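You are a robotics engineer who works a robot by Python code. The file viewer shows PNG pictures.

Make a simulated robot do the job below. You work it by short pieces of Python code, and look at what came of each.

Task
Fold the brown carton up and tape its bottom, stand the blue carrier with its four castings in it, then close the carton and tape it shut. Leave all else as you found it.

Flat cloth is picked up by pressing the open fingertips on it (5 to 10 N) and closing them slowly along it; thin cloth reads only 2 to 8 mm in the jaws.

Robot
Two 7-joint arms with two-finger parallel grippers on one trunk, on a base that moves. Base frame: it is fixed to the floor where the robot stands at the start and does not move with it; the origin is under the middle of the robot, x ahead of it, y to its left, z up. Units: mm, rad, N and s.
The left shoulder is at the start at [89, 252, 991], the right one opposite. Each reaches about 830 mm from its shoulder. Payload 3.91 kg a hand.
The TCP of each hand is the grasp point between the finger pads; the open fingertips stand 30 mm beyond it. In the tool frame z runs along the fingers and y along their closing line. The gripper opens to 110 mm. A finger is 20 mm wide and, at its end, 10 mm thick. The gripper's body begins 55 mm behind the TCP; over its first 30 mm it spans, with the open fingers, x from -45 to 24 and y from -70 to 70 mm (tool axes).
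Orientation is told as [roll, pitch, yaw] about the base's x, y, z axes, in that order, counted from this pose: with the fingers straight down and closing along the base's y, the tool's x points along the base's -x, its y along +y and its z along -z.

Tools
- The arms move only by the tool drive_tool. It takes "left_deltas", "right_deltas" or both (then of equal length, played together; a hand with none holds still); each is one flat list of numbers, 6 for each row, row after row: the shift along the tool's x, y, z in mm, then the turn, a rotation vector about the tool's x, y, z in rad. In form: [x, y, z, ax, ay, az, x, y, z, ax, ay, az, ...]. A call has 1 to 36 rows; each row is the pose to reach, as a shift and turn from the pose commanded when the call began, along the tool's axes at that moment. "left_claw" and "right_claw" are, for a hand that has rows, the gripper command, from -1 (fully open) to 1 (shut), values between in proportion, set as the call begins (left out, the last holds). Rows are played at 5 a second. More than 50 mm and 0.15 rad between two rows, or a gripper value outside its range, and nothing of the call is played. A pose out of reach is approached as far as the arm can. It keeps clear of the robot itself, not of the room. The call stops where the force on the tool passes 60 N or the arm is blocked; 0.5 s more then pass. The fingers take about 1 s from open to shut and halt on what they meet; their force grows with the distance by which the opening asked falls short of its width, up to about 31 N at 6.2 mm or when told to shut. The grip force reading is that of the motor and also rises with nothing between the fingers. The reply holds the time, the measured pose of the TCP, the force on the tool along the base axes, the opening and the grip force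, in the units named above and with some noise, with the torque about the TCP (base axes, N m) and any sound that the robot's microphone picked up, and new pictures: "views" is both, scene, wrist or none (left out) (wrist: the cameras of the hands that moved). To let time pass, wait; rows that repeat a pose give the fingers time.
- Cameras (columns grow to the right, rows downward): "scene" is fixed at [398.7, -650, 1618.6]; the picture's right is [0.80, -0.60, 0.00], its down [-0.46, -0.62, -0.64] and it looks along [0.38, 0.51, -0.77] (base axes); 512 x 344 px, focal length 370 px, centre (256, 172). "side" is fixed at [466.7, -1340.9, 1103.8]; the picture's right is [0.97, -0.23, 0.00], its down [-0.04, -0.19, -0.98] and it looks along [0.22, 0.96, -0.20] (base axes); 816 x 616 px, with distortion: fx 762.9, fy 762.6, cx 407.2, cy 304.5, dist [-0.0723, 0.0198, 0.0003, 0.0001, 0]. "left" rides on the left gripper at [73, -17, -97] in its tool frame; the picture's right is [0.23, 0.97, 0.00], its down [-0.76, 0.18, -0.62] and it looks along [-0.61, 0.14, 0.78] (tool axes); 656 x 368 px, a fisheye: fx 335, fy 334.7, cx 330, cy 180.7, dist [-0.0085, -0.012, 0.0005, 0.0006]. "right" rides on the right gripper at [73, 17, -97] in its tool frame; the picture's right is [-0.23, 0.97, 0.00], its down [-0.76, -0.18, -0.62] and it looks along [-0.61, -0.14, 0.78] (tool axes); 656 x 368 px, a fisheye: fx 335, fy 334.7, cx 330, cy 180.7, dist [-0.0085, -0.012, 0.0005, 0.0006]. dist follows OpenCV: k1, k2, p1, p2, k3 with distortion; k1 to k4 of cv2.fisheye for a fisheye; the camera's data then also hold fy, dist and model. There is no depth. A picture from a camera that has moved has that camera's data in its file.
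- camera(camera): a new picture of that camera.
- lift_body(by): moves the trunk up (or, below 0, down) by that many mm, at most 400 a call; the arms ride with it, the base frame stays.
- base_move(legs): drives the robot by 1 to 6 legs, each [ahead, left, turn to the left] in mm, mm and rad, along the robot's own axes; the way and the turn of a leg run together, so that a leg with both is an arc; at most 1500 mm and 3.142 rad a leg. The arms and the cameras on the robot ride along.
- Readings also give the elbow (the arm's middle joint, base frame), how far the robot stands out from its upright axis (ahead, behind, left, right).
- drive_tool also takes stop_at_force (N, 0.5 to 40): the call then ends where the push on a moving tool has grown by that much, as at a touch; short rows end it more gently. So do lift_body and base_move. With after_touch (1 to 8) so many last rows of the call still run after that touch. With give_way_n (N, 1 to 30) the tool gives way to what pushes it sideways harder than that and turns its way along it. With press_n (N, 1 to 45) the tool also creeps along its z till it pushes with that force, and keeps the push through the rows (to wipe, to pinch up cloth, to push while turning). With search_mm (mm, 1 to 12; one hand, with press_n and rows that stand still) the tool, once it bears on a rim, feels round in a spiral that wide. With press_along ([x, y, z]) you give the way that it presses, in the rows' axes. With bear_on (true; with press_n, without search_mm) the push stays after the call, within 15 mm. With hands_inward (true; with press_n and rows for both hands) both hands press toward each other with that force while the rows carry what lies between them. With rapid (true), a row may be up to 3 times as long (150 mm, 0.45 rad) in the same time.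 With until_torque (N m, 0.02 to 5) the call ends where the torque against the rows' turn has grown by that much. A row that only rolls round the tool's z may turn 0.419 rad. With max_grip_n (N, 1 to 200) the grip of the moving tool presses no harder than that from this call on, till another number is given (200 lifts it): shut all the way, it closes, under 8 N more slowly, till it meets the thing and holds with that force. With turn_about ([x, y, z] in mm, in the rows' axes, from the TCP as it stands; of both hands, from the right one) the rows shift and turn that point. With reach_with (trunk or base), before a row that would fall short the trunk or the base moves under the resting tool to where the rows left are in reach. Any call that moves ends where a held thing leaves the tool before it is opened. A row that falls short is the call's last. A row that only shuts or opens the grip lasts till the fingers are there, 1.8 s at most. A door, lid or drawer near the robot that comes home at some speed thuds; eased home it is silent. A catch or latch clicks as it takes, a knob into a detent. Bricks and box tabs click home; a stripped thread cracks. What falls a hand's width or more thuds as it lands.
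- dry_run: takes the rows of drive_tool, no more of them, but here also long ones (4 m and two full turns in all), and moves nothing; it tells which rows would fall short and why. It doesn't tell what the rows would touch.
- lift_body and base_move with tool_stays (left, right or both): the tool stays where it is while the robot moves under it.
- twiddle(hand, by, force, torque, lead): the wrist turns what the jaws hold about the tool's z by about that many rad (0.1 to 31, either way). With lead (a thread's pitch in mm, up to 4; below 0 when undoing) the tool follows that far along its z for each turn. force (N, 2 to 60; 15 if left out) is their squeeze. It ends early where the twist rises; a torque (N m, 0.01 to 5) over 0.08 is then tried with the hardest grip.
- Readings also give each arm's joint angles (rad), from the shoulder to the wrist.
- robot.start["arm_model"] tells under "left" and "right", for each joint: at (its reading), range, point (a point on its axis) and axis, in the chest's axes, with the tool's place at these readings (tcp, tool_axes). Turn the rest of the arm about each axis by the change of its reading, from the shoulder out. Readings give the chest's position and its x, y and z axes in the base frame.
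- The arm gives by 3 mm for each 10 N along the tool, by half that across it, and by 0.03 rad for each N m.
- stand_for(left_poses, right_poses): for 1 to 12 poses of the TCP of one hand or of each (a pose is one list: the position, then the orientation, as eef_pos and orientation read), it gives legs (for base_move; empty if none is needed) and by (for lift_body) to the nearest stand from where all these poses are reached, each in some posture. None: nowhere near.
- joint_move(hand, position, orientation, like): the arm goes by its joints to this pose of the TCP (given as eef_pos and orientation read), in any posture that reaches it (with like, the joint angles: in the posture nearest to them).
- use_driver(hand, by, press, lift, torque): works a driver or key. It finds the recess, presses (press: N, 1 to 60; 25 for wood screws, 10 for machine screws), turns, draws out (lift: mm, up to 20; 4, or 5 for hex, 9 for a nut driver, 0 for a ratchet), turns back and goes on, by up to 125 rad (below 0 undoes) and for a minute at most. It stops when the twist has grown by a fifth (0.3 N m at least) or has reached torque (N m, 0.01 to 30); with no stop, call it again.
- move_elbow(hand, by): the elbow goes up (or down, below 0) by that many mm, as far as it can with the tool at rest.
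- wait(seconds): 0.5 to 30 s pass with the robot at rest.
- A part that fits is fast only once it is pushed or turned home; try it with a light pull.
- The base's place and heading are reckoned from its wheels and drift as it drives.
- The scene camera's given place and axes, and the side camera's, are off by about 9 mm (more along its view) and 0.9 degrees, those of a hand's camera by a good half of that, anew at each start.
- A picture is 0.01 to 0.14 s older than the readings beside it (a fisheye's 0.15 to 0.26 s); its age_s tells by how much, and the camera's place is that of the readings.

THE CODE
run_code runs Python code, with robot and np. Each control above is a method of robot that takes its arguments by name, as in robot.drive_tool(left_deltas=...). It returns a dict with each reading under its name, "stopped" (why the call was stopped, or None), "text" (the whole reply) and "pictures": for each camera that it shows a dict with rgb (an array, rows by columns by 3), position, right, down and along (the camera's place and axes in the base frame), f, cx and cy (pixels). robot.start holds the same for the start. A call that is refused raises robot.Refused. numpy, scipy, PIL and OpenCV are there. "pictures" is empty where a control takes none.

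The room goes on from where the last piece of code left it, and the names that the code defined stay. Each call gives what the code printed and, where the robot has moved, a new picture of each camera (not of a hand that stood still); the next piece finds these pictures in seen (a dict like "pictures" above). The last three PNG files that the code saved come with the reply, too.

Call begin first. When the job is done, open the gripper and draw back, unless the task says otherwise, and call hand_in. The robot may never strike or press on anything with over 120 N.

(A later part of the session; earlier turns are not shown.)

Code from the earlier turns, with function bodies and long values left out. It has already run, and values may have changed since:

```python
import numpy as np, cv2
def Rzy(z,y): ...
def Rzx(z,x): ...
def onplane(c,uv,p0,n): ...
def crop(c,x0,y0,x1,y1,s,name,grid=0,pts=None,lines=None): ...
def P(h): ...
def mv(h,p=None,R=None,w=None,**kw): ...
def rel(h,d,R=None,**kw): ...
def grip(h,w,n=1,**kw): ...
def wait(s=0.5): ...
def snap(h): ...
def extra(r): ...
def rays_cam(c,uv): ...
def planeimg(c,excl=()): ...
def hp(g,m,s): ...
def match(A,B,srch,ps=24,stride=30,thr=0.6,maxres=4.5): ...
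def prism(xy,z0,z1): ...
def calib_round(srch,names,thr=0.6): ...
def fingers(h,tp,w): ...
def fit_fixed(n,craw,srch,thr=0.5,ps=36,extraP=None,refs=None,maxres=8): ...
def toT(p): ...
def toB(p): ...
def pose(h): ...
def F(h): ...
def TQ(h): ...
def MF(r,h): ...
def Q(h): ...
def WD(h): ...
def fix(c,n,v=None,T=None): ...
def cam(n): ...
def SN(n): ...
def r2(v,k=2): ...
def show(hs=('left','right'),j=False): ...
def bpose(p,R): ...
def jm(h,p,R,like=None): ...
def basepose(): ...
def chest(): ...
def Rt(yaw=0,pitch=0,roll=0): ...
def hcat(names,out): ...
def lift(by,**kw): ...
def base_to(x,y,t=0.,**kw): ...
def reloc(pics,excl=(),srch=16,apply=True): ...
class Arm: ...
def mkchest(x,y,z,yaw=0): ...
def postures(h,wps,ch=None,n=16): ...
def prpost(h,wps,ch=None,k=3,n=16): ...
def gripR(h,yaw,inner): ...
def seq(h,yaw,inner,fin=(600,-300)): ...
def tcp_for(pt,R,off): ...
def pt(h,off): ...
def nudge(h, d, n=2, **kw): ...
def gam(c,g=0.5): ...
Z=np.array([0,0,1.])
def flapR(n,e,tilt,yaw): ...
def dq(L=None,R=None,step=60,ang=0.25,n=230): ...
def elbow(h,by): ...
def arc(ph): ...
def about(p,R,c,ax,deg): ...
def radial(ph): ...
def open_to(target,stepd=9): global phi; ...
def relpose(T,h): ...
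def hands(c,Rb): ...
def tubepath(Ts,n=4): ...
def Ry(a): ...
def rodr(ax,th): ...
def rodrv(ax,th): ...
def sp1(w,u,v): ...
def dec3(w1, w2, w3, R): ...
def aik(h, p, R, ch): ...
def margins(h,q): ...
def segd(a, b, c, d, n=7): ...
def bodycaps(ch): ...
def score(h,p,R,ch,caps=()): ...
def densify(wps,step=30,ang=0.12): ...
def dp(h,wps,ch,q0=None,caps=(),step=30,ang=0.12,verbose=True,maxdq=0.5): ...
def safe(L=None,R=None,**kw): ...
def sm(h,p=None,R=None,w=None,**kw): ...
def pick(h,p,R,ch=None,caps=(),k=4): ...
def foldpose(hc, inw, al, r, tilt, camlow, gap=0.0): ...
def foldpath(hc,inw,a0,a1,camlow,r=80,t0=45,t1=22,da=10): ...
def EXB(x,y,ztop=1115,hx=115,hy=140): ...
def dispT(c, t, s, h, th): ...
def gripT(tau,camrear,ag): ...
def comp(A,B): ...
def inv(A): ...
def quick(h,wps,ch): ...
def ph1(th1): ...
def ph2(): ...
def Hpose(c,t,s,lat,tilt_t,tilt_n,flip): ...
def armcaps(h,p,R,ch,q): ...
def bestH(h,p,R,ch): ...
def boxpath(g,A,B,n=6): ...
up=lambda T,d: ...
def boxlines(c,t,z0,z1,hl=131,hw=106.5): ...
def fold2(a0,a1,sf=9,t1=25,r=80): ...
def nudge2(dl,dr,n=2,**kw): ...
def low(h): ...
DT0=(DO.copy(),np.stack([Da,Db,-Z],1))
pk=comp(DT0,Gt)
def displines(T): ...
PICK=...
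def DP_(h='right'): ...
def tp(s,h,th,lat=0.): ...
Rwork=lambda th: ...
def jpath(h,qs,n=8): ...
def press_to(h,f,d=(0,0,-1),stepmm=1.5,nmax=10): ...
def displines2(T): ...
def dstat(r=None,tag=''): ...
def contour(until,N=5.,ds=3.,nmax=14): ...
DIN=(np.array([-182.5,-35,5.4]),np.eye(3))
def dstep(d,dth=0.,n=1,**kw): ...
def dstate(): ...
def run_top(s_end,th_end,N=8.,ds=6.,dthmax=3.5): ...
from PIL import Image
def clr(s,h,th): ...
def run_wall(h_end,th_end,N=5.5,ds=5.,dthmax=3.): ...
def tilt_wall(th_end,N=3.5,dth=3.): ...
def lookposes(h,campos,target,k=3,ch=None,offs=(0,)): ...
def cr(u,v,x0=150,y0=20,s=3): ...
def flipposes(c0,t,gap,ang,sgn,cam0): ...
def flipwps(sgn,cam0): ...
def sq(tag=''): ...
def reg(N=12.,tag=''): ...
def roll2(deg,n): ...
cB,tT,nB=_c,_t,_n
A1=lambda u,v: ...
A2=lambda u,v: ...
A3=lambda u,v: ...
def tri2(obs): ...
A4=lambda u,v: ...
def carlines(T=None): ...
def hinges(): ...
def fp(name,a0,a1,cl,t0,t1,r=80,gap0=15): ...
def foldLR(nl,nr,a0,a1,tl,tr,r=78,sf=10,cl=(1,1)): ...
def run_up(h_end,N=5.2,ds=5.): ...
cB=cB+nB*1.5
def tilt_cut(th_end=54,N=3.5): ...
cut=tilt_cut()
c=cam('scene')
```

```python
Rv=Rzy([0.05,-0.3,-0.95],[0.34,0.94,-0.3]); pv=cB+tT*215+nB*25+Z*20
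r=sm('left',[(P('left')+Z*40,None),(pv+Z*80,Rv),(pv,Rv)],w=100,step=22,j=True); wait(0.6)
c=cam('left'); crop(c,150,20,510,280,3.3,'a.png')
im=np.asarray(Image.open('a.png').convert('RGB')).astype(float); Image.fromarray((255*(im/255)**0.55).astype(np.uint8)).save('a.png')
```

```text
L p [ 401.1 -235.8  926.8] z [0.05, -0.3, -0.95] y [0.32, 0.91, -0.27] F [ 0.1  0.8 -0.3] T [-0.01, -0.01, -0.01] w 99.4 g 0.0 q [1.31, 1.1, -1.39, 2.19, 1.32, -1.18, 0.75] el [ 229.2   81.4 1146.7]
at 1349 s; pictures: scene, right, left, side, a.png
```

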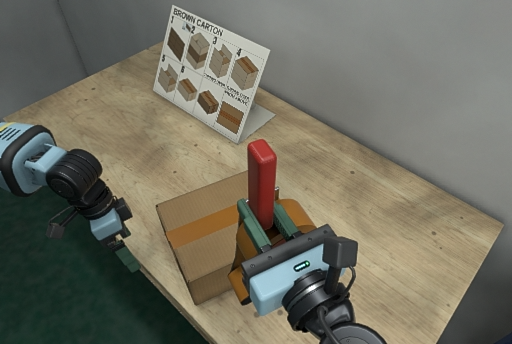

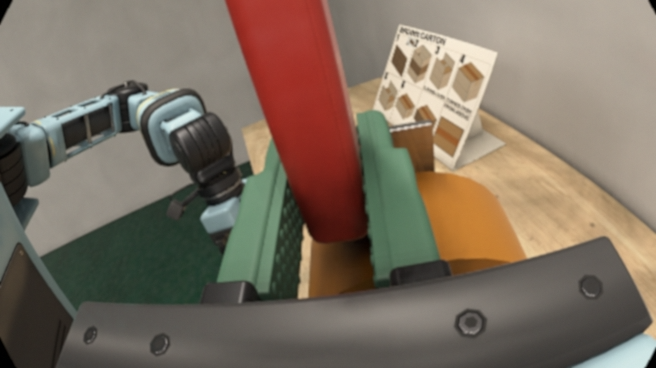

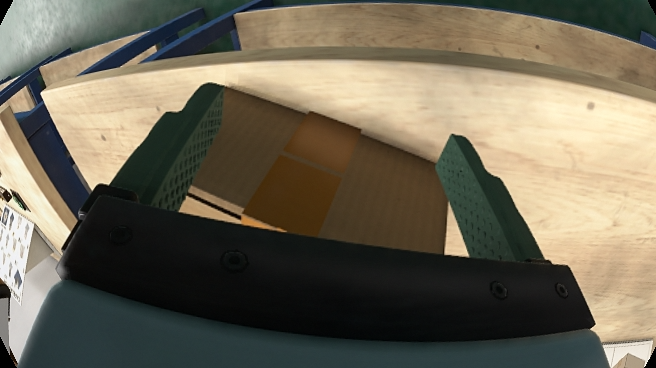

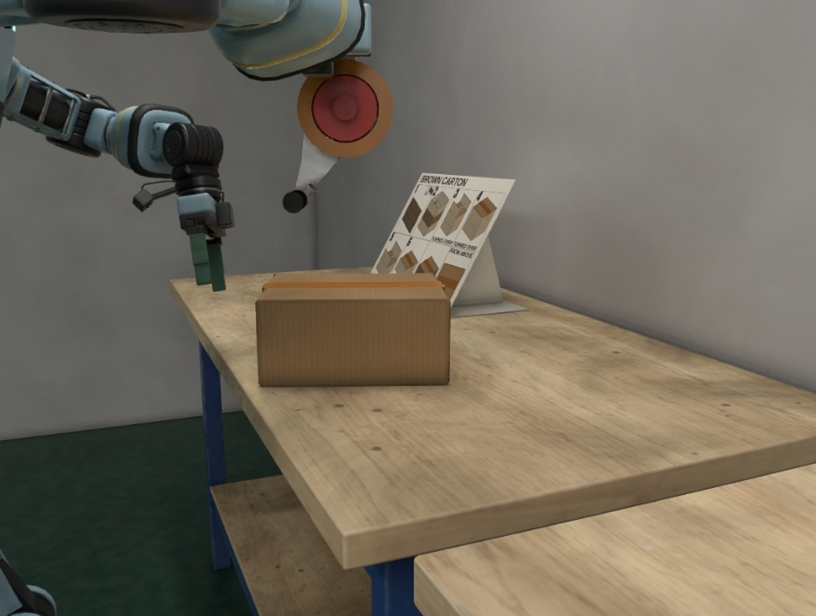

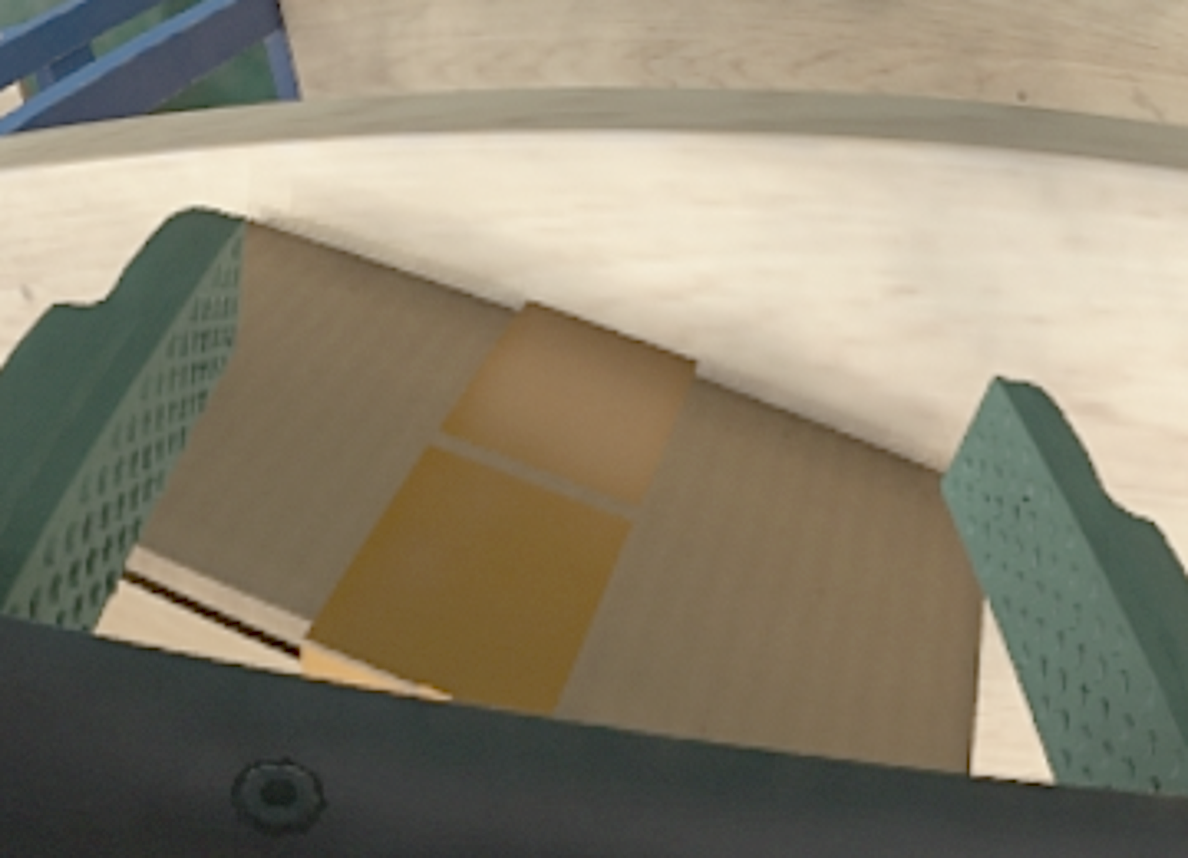

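```python
cr2=lambda u,v:(150+u/3.3,20+v/3.3)
for nm,uv in (('top tab end a',cr2(430,446)),('top tab end b',cr2(632,520)),('top tab at edge',cr2(306,636)),('bottom tab end a',cr2(441,430)),('bottom tab end b',cr2(637,505)),('bottom tab foot',cr2(530,301)),('wall foot',cr2(500,304))):
    p=onplane(c,uv,cB+tT*129.5,tT); q=p-cB; print(nm,'lat %.1f h %.1f'%(q@nB,q[2]))
sm('left',[(pv+Z*120,Rv),(np.array([440,-180,1150.]),Rzx([0.25,-0.1,-0.96],[-1,0,0]))],w=50,step=25,j=True)
print(PICK[0], pk)
```

```text
top tab end a lat -24.2 h -59.7
top tab end b lat 23.2 h -61.5
top tab at edge lat -24.3 h -0.5
bottom tab end a lat -24.1 h -65.8
bottom tab end b lat 23.0 h -66.5
bottom tab foot lat -23.8 h -124.8
wall foot lat -30.2 h -118.8
L p [ 439.5 -179.6 1148.2] z [0.26, -0.1, -0.96] y [0.01, 0.99, -0.1] F [-0.8 -0.4 -0.3] T [0.0, 0.0, 0.02] w 50.5 g 0.0 q [1.76, 1.14, -1.14, 2.22, 1.59, -1.67, 1.08] el [ 233.9   86.7 1233.6]
[639.8  62.  813.7] (array([641.9,  61.4, 815.5]), array([[ 0.2, -1. ,  0. ],
       [-1. , -0.2,  0. ],
       [ 0. ,  0. , -1. ]]))
at 1352 s; pictures: scene, left, side
```

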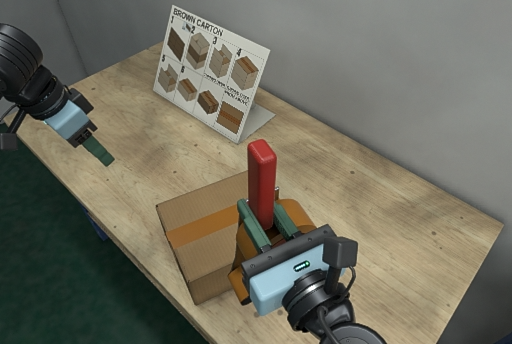

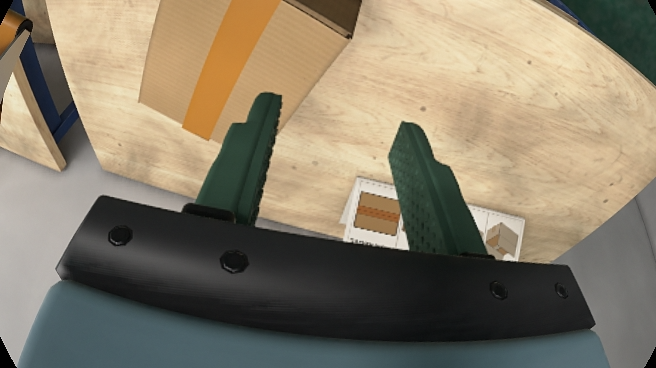

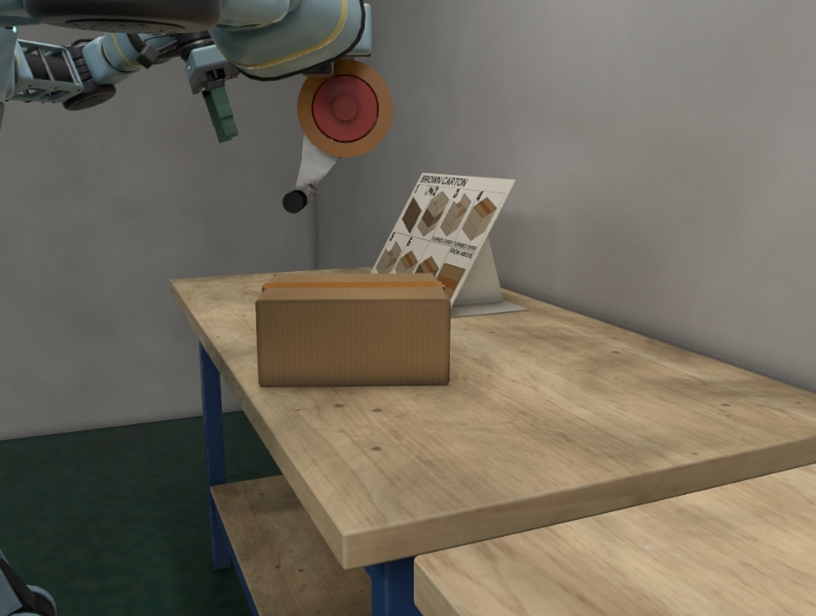

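```python
sm('right',[(np.array([510,-570,1270.]),None)],step=25)
base_to(125,270,0); wait(0.5)
EXN=EXB(cB[0],cB[1],915,165,150)
cl=cam('left'); reloc([cl],EXN,srch=24); print(basepose(),chest()[0]); show(j=True)
qs=[[1.8,0.9,-1.55,1.9,-0.2,-0.45,-1.35],[2.0,0.8,-1.75,1.7,0.7,-0.65,-1.1],[2.2,0.65,-1.85,1.6,1.6,-1.05,-0.9]]
JP=jpath('right',qs,n=8)
for T in JP[3::4]:
    D=comp(T,DIN); print(T[0].round(0),'z',T[1][:,2].round(2),'roller',D[0].round(0),'handle end',(D[0]+D[1]@[293,30,0]).round(0))
Tp=(PICK[0]+Z*300,PICK[1])
print(dq(R=JP+[Tp],step=60,ang=0.2,n=500))
```

```text
R p [ 511.9 -570.8 1272.4] z [0.34, 0.94, 0.0] y [0.94, -0.34, -0.0] F [ 0.6 -1.  -3.4] T [-0.01, 0.07, -0.02] w 21.8 g 30.6
base [117.651, 260.299, 0.002] out [510.0, 280.0, 615.0, 598.0]
reloc n 183 inl 0.99 shift [-1.8 12.3] yaw deg 0.37 at [785.1 287.4] spread [ 92.2 206.2]
(np.float64(116.05581134643778), np.float64(268.57552950234674), np.float64(0.008226108609860186)) [ 128.3  269.  1233. ]
L p [ 515.3  548.9 1148.1] z [0.26, -0.1, -0.96] y [-0.01, 0.99, -0.1] F [-0.2  0.1 -0.1] T [0.02, 0.03, -0.02] w 50.5 g 0.1 q [1.76, 1.14, -1.14, 2.22, 1.59, -1.67, 1.08] el [ 307.9  814.9 1231.1]
R p [ 593.1  160.1 1270.9] z [0.32, 0.95, 0.0] y [0.95, -0.32, -0.0] F [ 0.3  0.5 -4. ] T [-0.03, 0.1, 0.01] w 21.8 g 30.6 q [1.86, 1.06, -1.48, 2.04, -0.31, 0.28, -1.18] el [ 335.9 -255.5 1237.3]
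[ 668.  149. 1263.] z [0.6 0.8 0.1] roller [ 648.  190. 1082.] handle end [ 665.  147. 1373.]
[ 730.  121. 1239.] z [0.8 0.5 0.1] roller [ 723.  171. 1059.] handle end [ 728.  118. 1349.]
[ 766.   97. 1207.] z [ 0.9  0.4 -0.1] roller [ 705.  201. 1065.] handle end [ 803.   60. 1304.]
[ 782.   75. 1174.] z [ 0.9  0.3 -0.4] roller [ 705.  225. 1095.] handle end [ 839.    4. 1237.]
[ 762.   84. 1157.] z [ 0.7  0.2 -0.7] roller [ 700.  259. 1138.] handle end [ 818.   -7. 1181.]
[ 714.  106. 1151.] z [ 0.5  0.2 -0.9] roller [ 686.  289. 1176.] handle end [ 756.    5. 1142.]
[27 rows] every row is in reach
at 1361 s; pictures: scene, right, left, side
```

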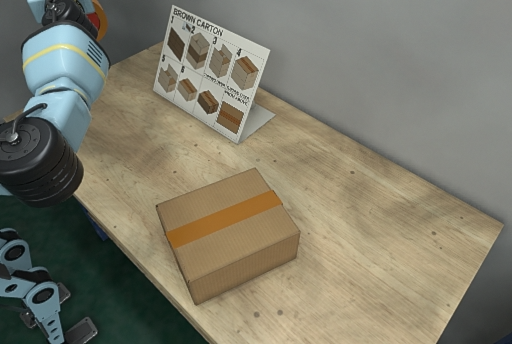

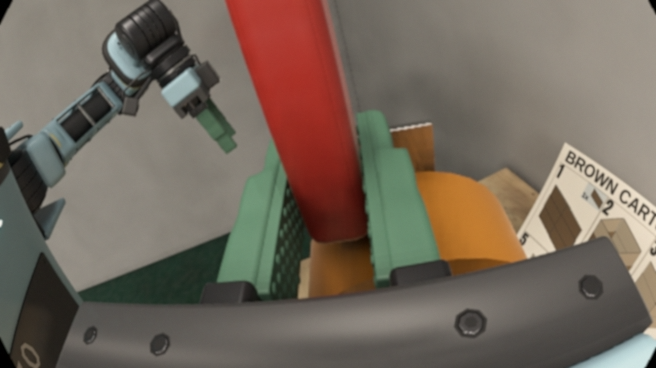

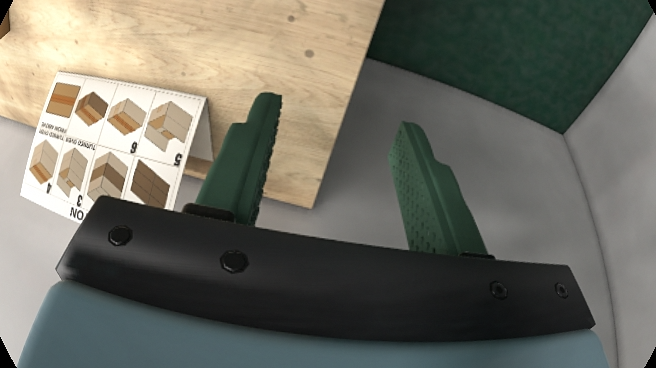

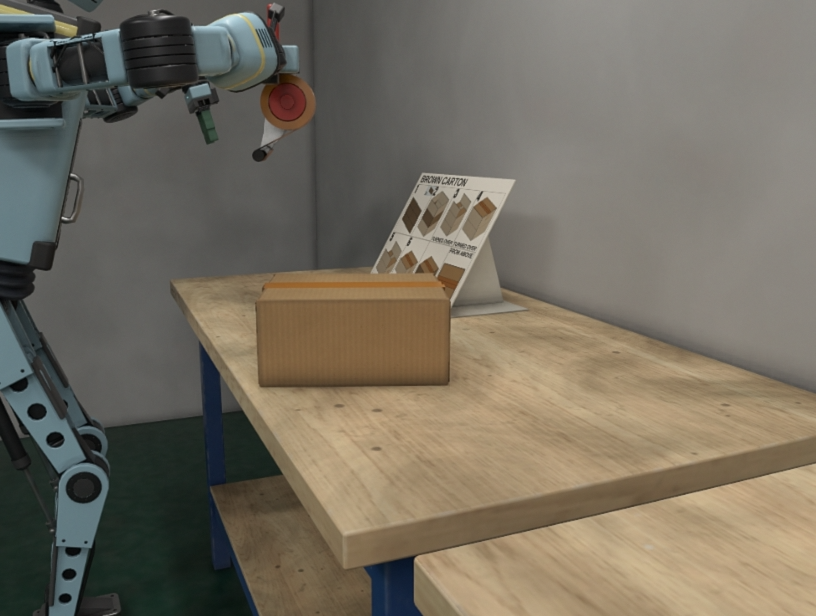

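```python
for k in range(3):
    r=mv('right',JP[8*k:8*k+8],step=20,ang=0.07,j=True)
    if r['stopped'] or Q('right')[5]>-0.2: print('unexpected'); break
else:
    r=sm('right',[Tp],step=20,ang=0.07,j=True)
```

```text
R p [ 729.7  121.  1239.1] z [0.84, 0.53, 0.08] y [0.54, -0.84, -0.06] F [ 0.5  0.7 -4.6] T [0.08, 0.08, 0.03] w 21.8 g 31.1 q [1.87, 0.9, -1.64, 1.9, -0.27, -0.46, -1.23] el [ 379.4 -224.2 1235.4]
R p [ 782.    75.  1173.7] z [0.88, 0.28, -0.39] y [-0.11, -0.68, -0.73] F [ 0.2 -0.2 -3.7] T [-0.13, -0.12, 0.01] w 21.8 g 31.5 q [2.03, 0.8, -1.78, 1.7, 0.69, -0.64, -1.08] el [ 401.6 -199.  1272.1]
R p [ 714.5  105.  1151.7] z [0.45, 0.22, -0.87] y [-0.83, -0.25, -0.5] F [ 0.6 -0.5 -4.6] T [-0.2, -0.12, 0.02] w 21.8 g 31.1 q [2.11, 0.66, -1.73, 1.59, 1.54, -1.12, -0.9] el [ 421.7 -162.7 1302.2]
R p [ 641.6   63.  1113. ] z [0.0, 0.01, -1.0] y [-0.98, -0.18, -0.0] F [ 0.4  0.3 -2.5] T [-0.24, -0.1, 0.02] w 21.8 g 31.1 q [2.12, 0.64, -1.79, 1.55, 1.81, -1.53, -0.87] el [ 422.1 -157.8 1307. ]
at 1375 s; pictures: scene, right, side
```

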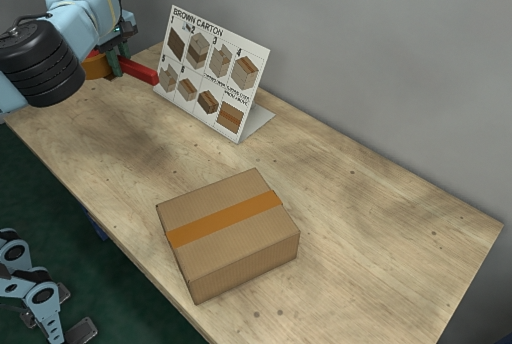

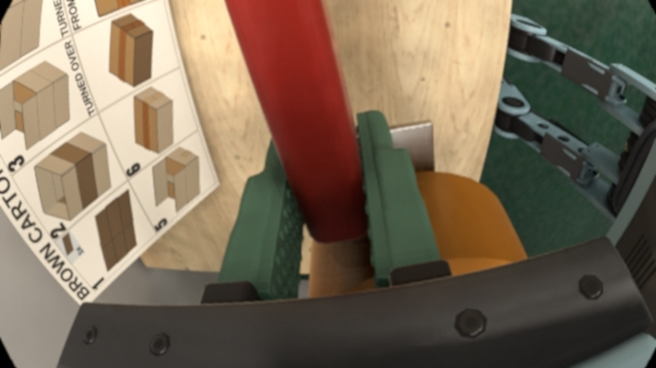

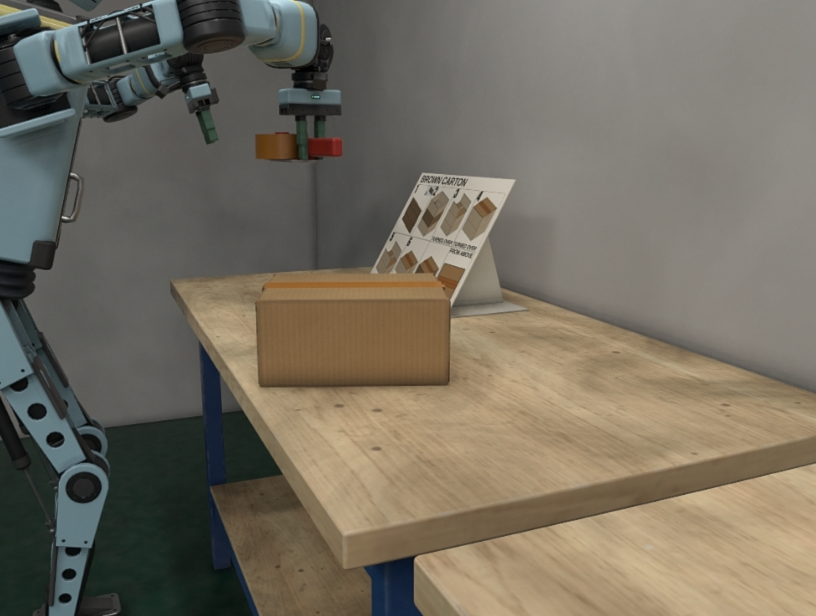

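```python
sm('right',PICK[0]+Z*200,PICK[1],step=22); lift(-105)
sm('right',PICK[0]+Z*16,PICK[1],step=15,j=True)
r=mv('right',PICK[0]-Z*3,PICK[1],step=1.5,stop_at_force=2.0)
for k in range(5):
    rr=wait(0.7); f=MF(rr,'right'); print(P('right'),f,TQ('right'))
    if f[2]>-0.8: break
    nudge('right',-Z*0.7,1)
print(DP_()[0],DT0[0])
```

```text
R p [ 639.4   61.8 1012.7] z [0.0, 0.0, -1.0] y [-0.99, -0.17, -0.0] F [ 0.9  0.5 -3.7] T [-0.21, -0.11, -0.04] w 21.8 g 30.9
chest [ 167.9  268.7 1121.6] pitch 28.9 travel [-377.0, 137.0] out [579.0, 299.0, 612.0, 523.0]
R p [640.1  61.  826. ] z [-0.0, 0.0, -1.0] y [-0.98, -0.18, 0.0] F [ 0.1 -0.  -4.3] T [-0.22, -0.15, 0.02] w 21.8 g 31.0 q [1.62, 0.7, -1.23, 1.72, 1.24, -1.66, -0.8] el [ 441.6 -172.6 1002.1]
  >> stopped in row 11 (right hand): the force on the tool changed by as much as was asked; the commanded pose now lies on the row's line, as far along as the tool got
R p [640.3  62.2 813.9] z [-0.0, 0.0, -1.0] y [-0.98, -0.18, 0.0] F [ 0.4 -0.1 -2.6] T [-0.25, -0.12, 0.02] w 21.8 g 30.6
[640.2  62.1 813.9] [-0.5  0.  -3.1] [-0.2 -0.1  0. ]
[639.9  62.4 813.9] [ 0.3 -0.2 -2.9] [-0.2 -0.2 -0. ]
[639.1  62.7 813.3] [-0.6  0.2 -0.3] [-0.2 -0.1 -0. ]
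[640.6 248.5 807.8] [639.8 246.9 808.5]
at 1386 s; pictures: scene, right, left, side
```

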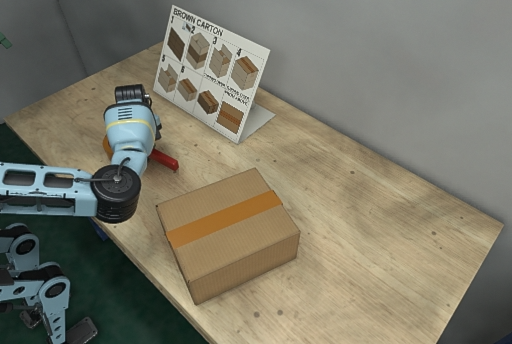

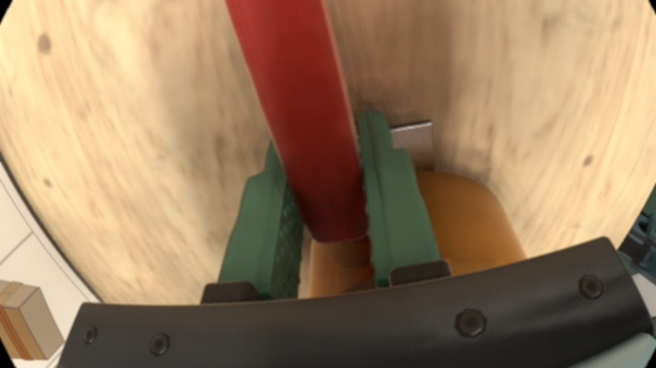

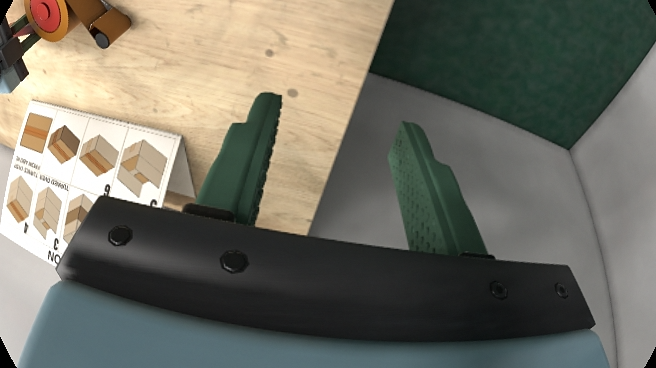

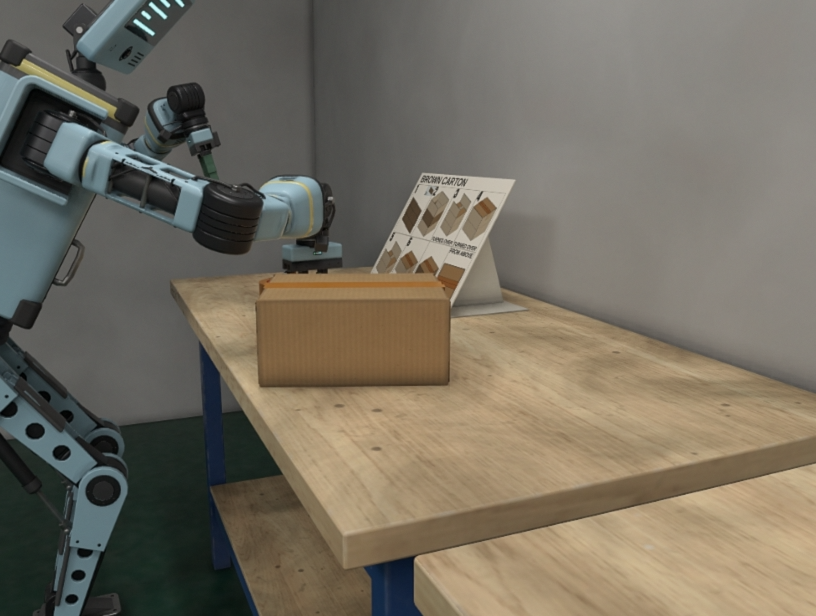

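```python
grip('right',30,3); grip('right',44,3); wait(0.5)
rel('right',Z*60,step=12); rel('right',Z*150,step=30); lift(100)
sm('right',np.array([600,20,1130.]),None,w=100,step=30,j=True)
base_to(150,-260,np.radians(10)); wait(0.5)
EXD=[prism([(520,-80),(740,-80),(740,290),(520,290)],780,845)]
cl,crr=cam('left'),cam('right'); reloc([cl,crr],EXN+EXD,srch=24); print(basepose())
Tv=(cB-tT*200+Z*50,Rzx([-0.1,0.04,-1],-tT))
print(dq(R=[up(Tv,120),Tv],n=400)); dp('right',[pose('right'),up(Tv,120),Tv],chest(),q0=Q('right'),verbose=2)
```

```text
R p [639.3  62.4 813.3] z [-0.0, -0.0, -1.0] y [-0.98, -0.18, 0.0] F [-0.8 -0.4 -0.3] T [0.0, 0.0, -0.01] w 29.9 g 0.1
R p [639.3  62.3 813.3] z [-0.0, -0.0, -1.0] y [-0.98, -0.18, 0.0] F [ 0.3 -0.  -0.6] T [-0.01, 0.05, 0.02] w 43.7 g 0.1
R p [637.7  64.1 874.8] z [-0.0, -0.0, -1.0] y [-0.98, -0.18, 0.0] F [ 0.5 -0.4  0.5] T [-0.02, 0.02, -0.01] w 43.7 g 0.0
R p [ 637.2   62.7 1023.9] z [-0.0, -0.0, -1.0] y [-0.98, -0.18, 0.0] F [ 0.1 -0.3  0. ] T [-0.01, 0.0, -0.06] w 43.7 g 0.0
chest [ 132.8  269.4 1227.3] pitch 16.1 travel [-476.0, 38.0] out [579.0, 280.0, 601.0, 494.0]
R p [ 600.7   21.8 1129.7] z [-0.0, -0.0, -1.0] y [-0.98, -0.17, 0.0] F [ 0.9  0.1 -0.4] T [0.03, -0.01, -0.01] w 100.3 g 0.0 q [1.79, 0.79, -1.18, 1.74, 1.58, -1.92, -0.79] el [ 406.9 -197.5 1212.6]
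base [148.947, -261.191, 0.175] out [546.0, 280.0, 601.0, 546.0]
reloc n 461 inl 0.97 shift [ 3.2 -0.6] yaw deg 0.26 at [821.4  10.9] spread [202.6 353.9]
(np.float64(153.43451485656126), np.float64(-264.98774346123975), np.float64(0.17980419715015541))
[6 rows] every row is in reach
right margin 0.16
     [1.89, 0.81, -1.32, 1.74, 1.64, -1.84, -0.8] [ 518. -677. 1238.]
     [2.11, 0.5, -1.94, 1.08, 1.98, -1.51, -2.1] [ 550. -585. 1288.]
     [1.9, 0.49, -1.94, 1.06, 1.88, -1.34, -2.11] [ 558. -580. 1224.]
at 1402 s; pictures: scene, right, left, side
```

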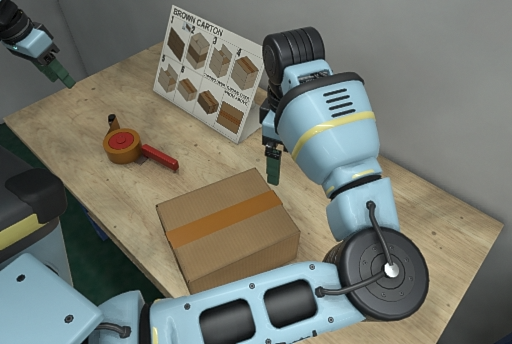

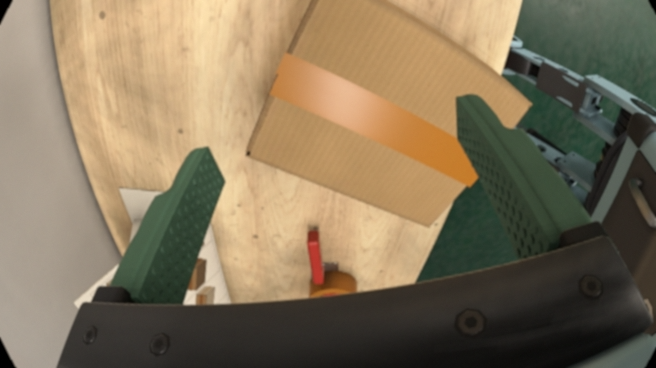

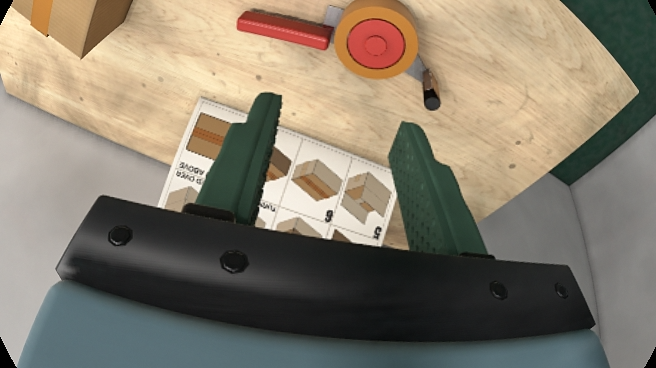

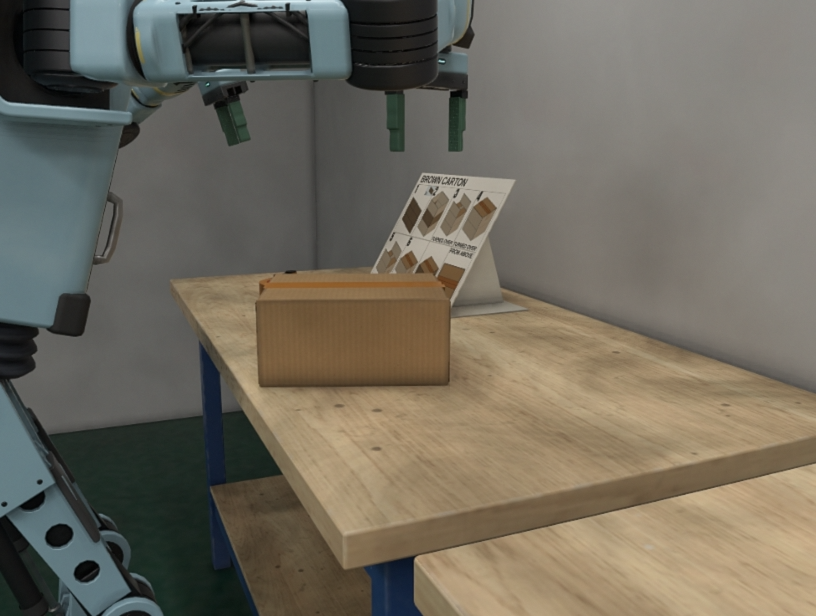

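```python
sm('right',[up(Tv,120),Tv],step=22,j=True); wait(0.6)
c=cam('right'); crop(c,150,0,510,260,3.3,'a.png')
im=np.asarray(Image.open('a.png').convert('RGB')).astype(float); Image.fromarray((255*(im/255)**0.65).astype(np.uint8)).save('a.png')
```

```text
R p [ 782.7 -400.   952.1] z [-0.1, 0.04, -0.99] y [-0.34, -0.94, -0.0] F [-0.1  0.5 -1.4] T [0.01, 0.01, 0.01] w 100.3 g 0.0 q [1.64, 0.52, -1.41, 1.07, 1.48, -1.58, -2.07] el [ 553.1 -586.7 1159. ]
at 1407 s; pictures: scene, right, side, a.png
```

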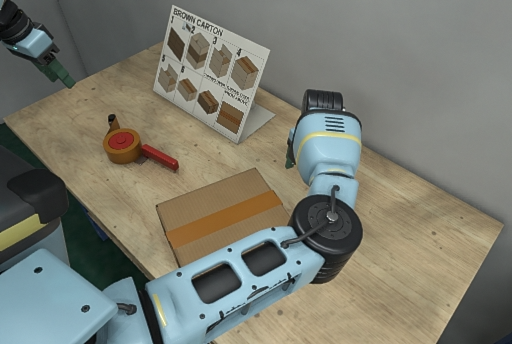

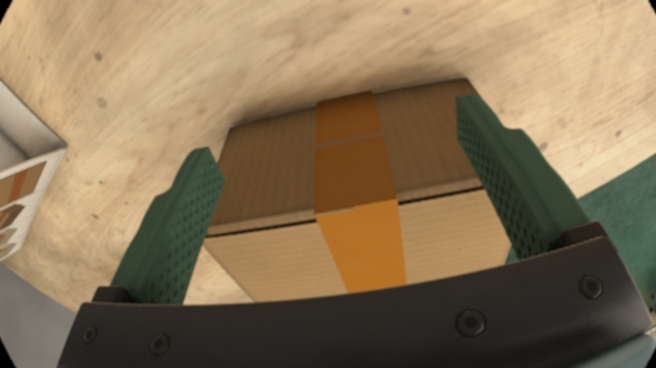

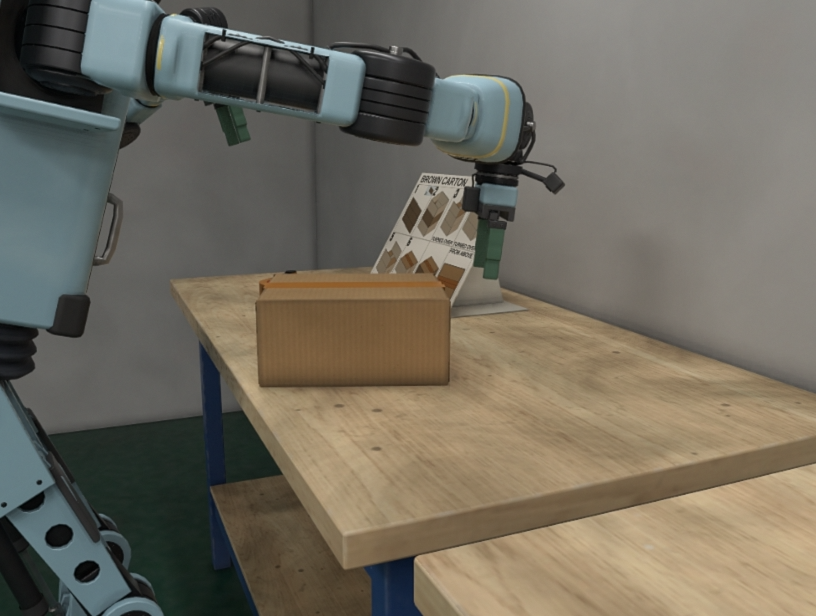

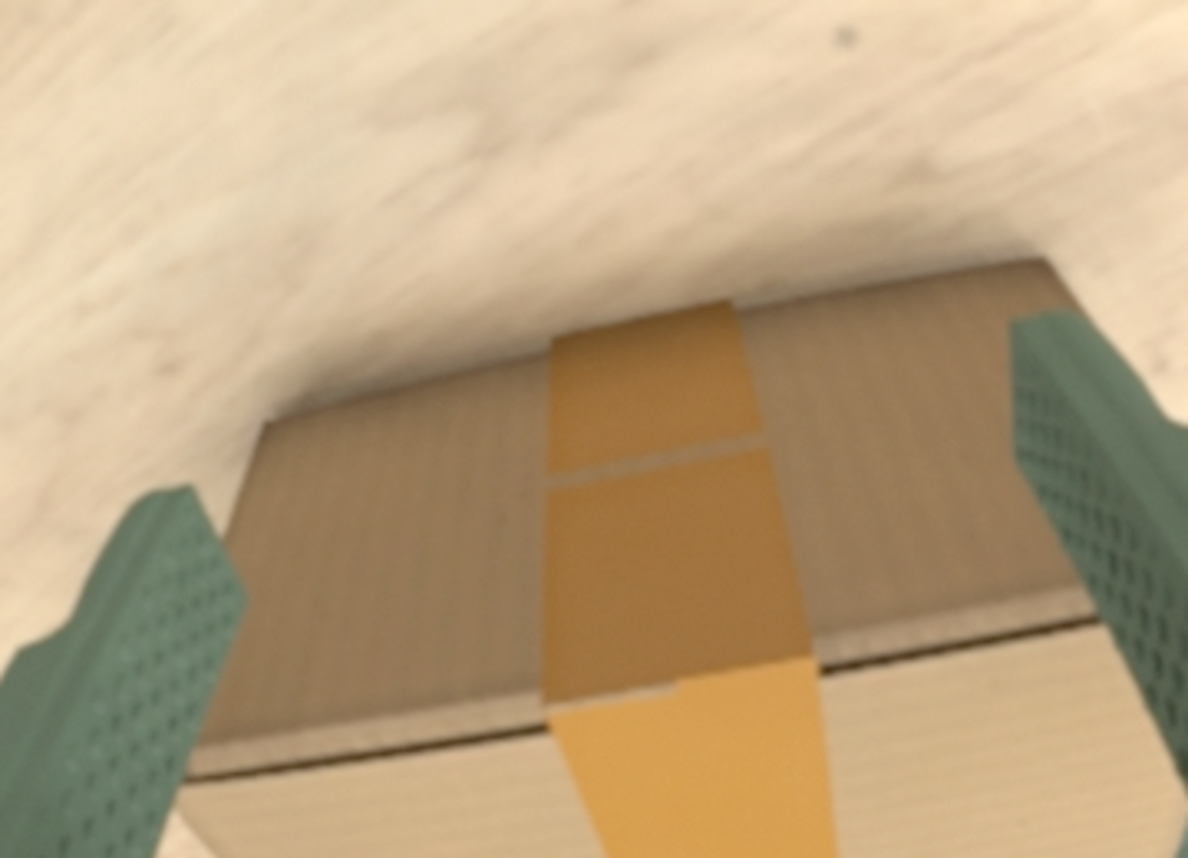

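```python
cr3=lambda u,v:(150+u/3.3,v/3.3)
for nm,uv in (('top tab end a',cr3(547,491)),('top tab end b',cr3(770,447)),('bottom tab end a',cr3(548,474)),('bottom foot',cr3(553,339))):
    p=onplane(c,uv,cB-tT*131,tT); q=p-cB; print(nm,'lat %.1f h %.1f'%(q@nB,q[2]))
sm('right',[up(Tv,150),(np.array([600,-480,1130.]),Rzx([0.2,0,-1],[0.2,-1,0]))],w=110,step=30)
grip('left',110,3)
base_to(-90,-120,0); wait(20)
s0=robot.start['pictures']; 
a=np.asarray(s0['scene']['rgb']).astype(np.uint8); b=np.asarray(cam('scene')['rgb']).astype(np.uint8)
Image.fromarray(np.hstack([a,b])).resize((1792,602),Image.LANCZOS).save('a.png')
if 'side' in s0:
    a=np.asarray(s0['side']['rgb']).astype(np.uint8); b=np.asarray(cam('side')['rgb']).astype(np.uint8)
    Image.fromarray(np.hstack([a,b])).save('b.png')
show()
```

```text
top tab end a lat 25.8 h -62.0
top tab end b lat -22.6 h -62.6
bottom tab end a lat 25.7 h -67.9
bottom foot lat 25.2 h -124.7
R p [ 600.1 -482.2 1131. ] z [0.2, 0.01, -0.98] y [-0.96, -0.19, -0.2] F [-0.4 -0.5  0.6] T [-0.02, -0.05, -0.02] w 110.0 g 0.2
L p [ 499.5   82.2 1142.8] z [0.27, -0.05, -0.96] y [-0.18, 0.98, -0.11] F [-0.   0.5  0.6] T [0.01, -0.01, -0.01] w 110.2 g 0.1
base [-90.423, -120.812, -0.001] out [469.0, 280.0, 602.0, 610.0]
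L p [ 309.9  158.3 1143.2] z [0.26, -0.1, -0.96] y [0.0, 0.99, -0.11] F [ 0.5 -0.2 -0.4] T [-0.0, -0.01, 0.01] w 110.2 g 0.1
R p [ 306.7 -414.7 1130.6] z [0.2, -0.03, -0.98] y [-0.98, -0.02, -0.2] F [-0.2  0.6  0.2] T [0.01, -0.05, 0.01] w 110.0 g 0.1
at 1435 s; pictures: scene, right, left, side, a.png, b.png
```

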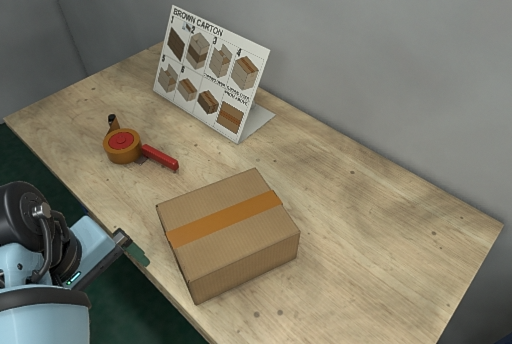

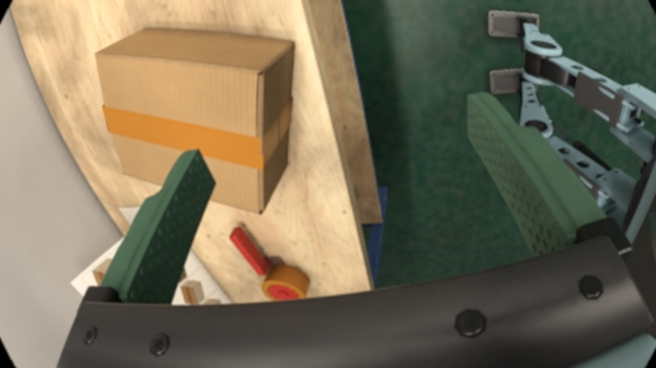

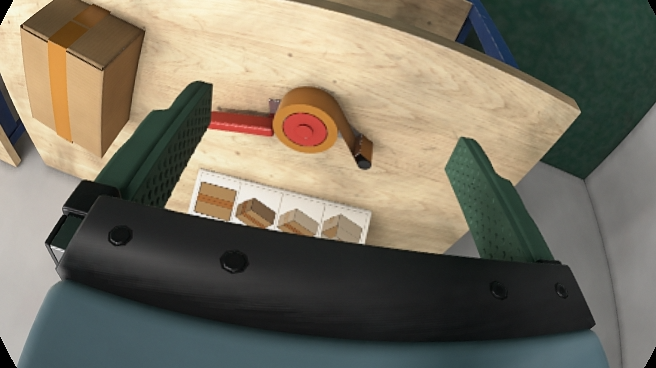

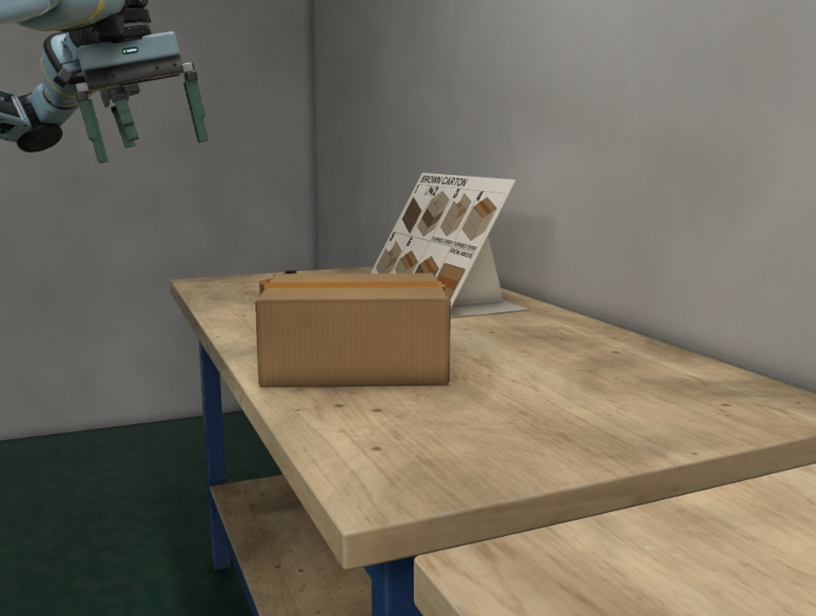

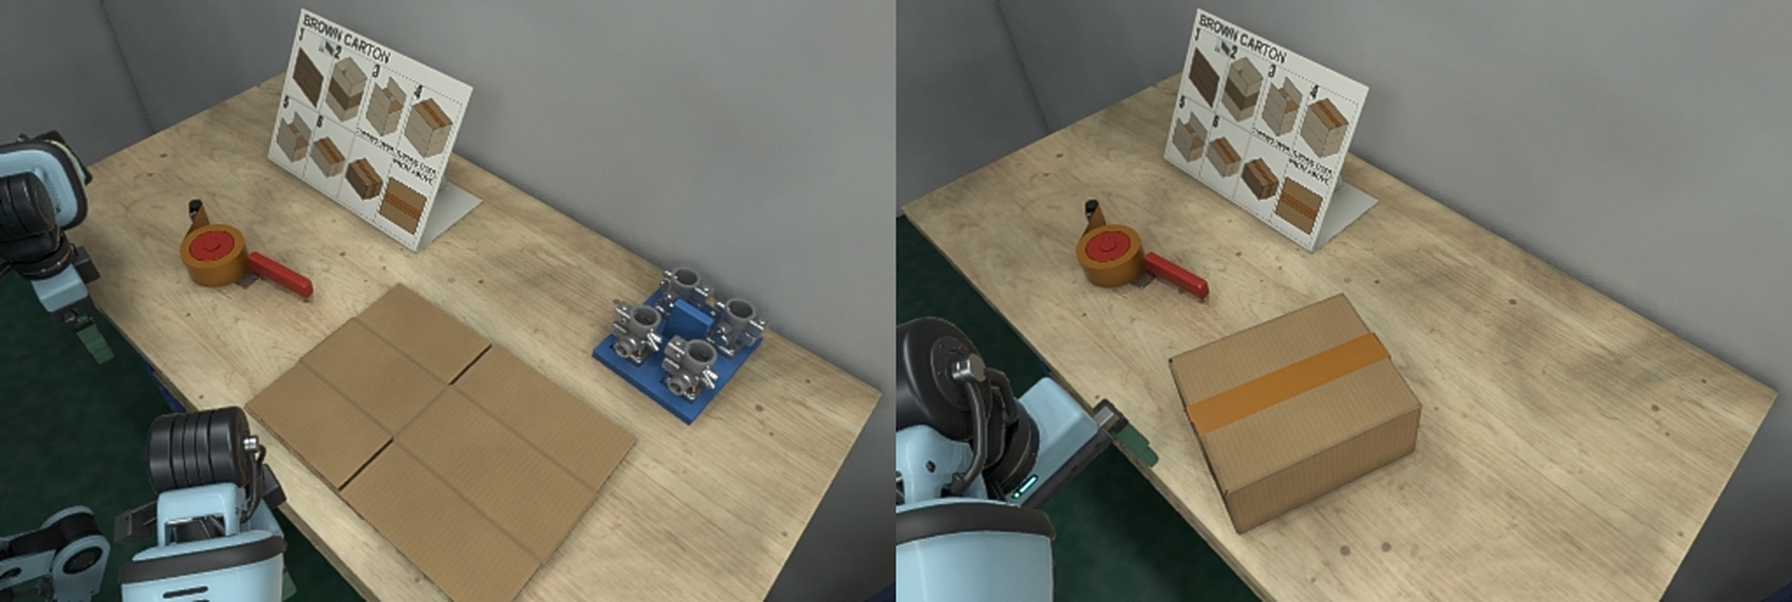

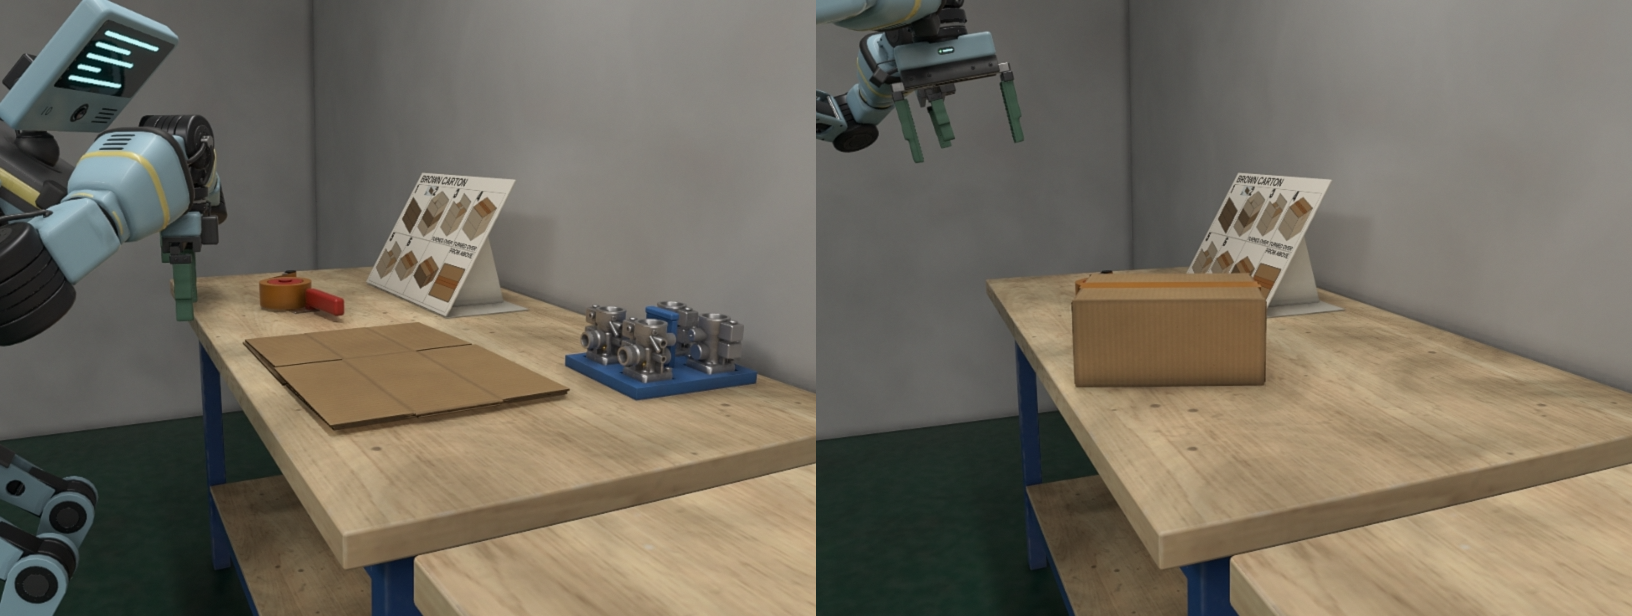

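Request:
hand_in()

```text
Handed in.
```

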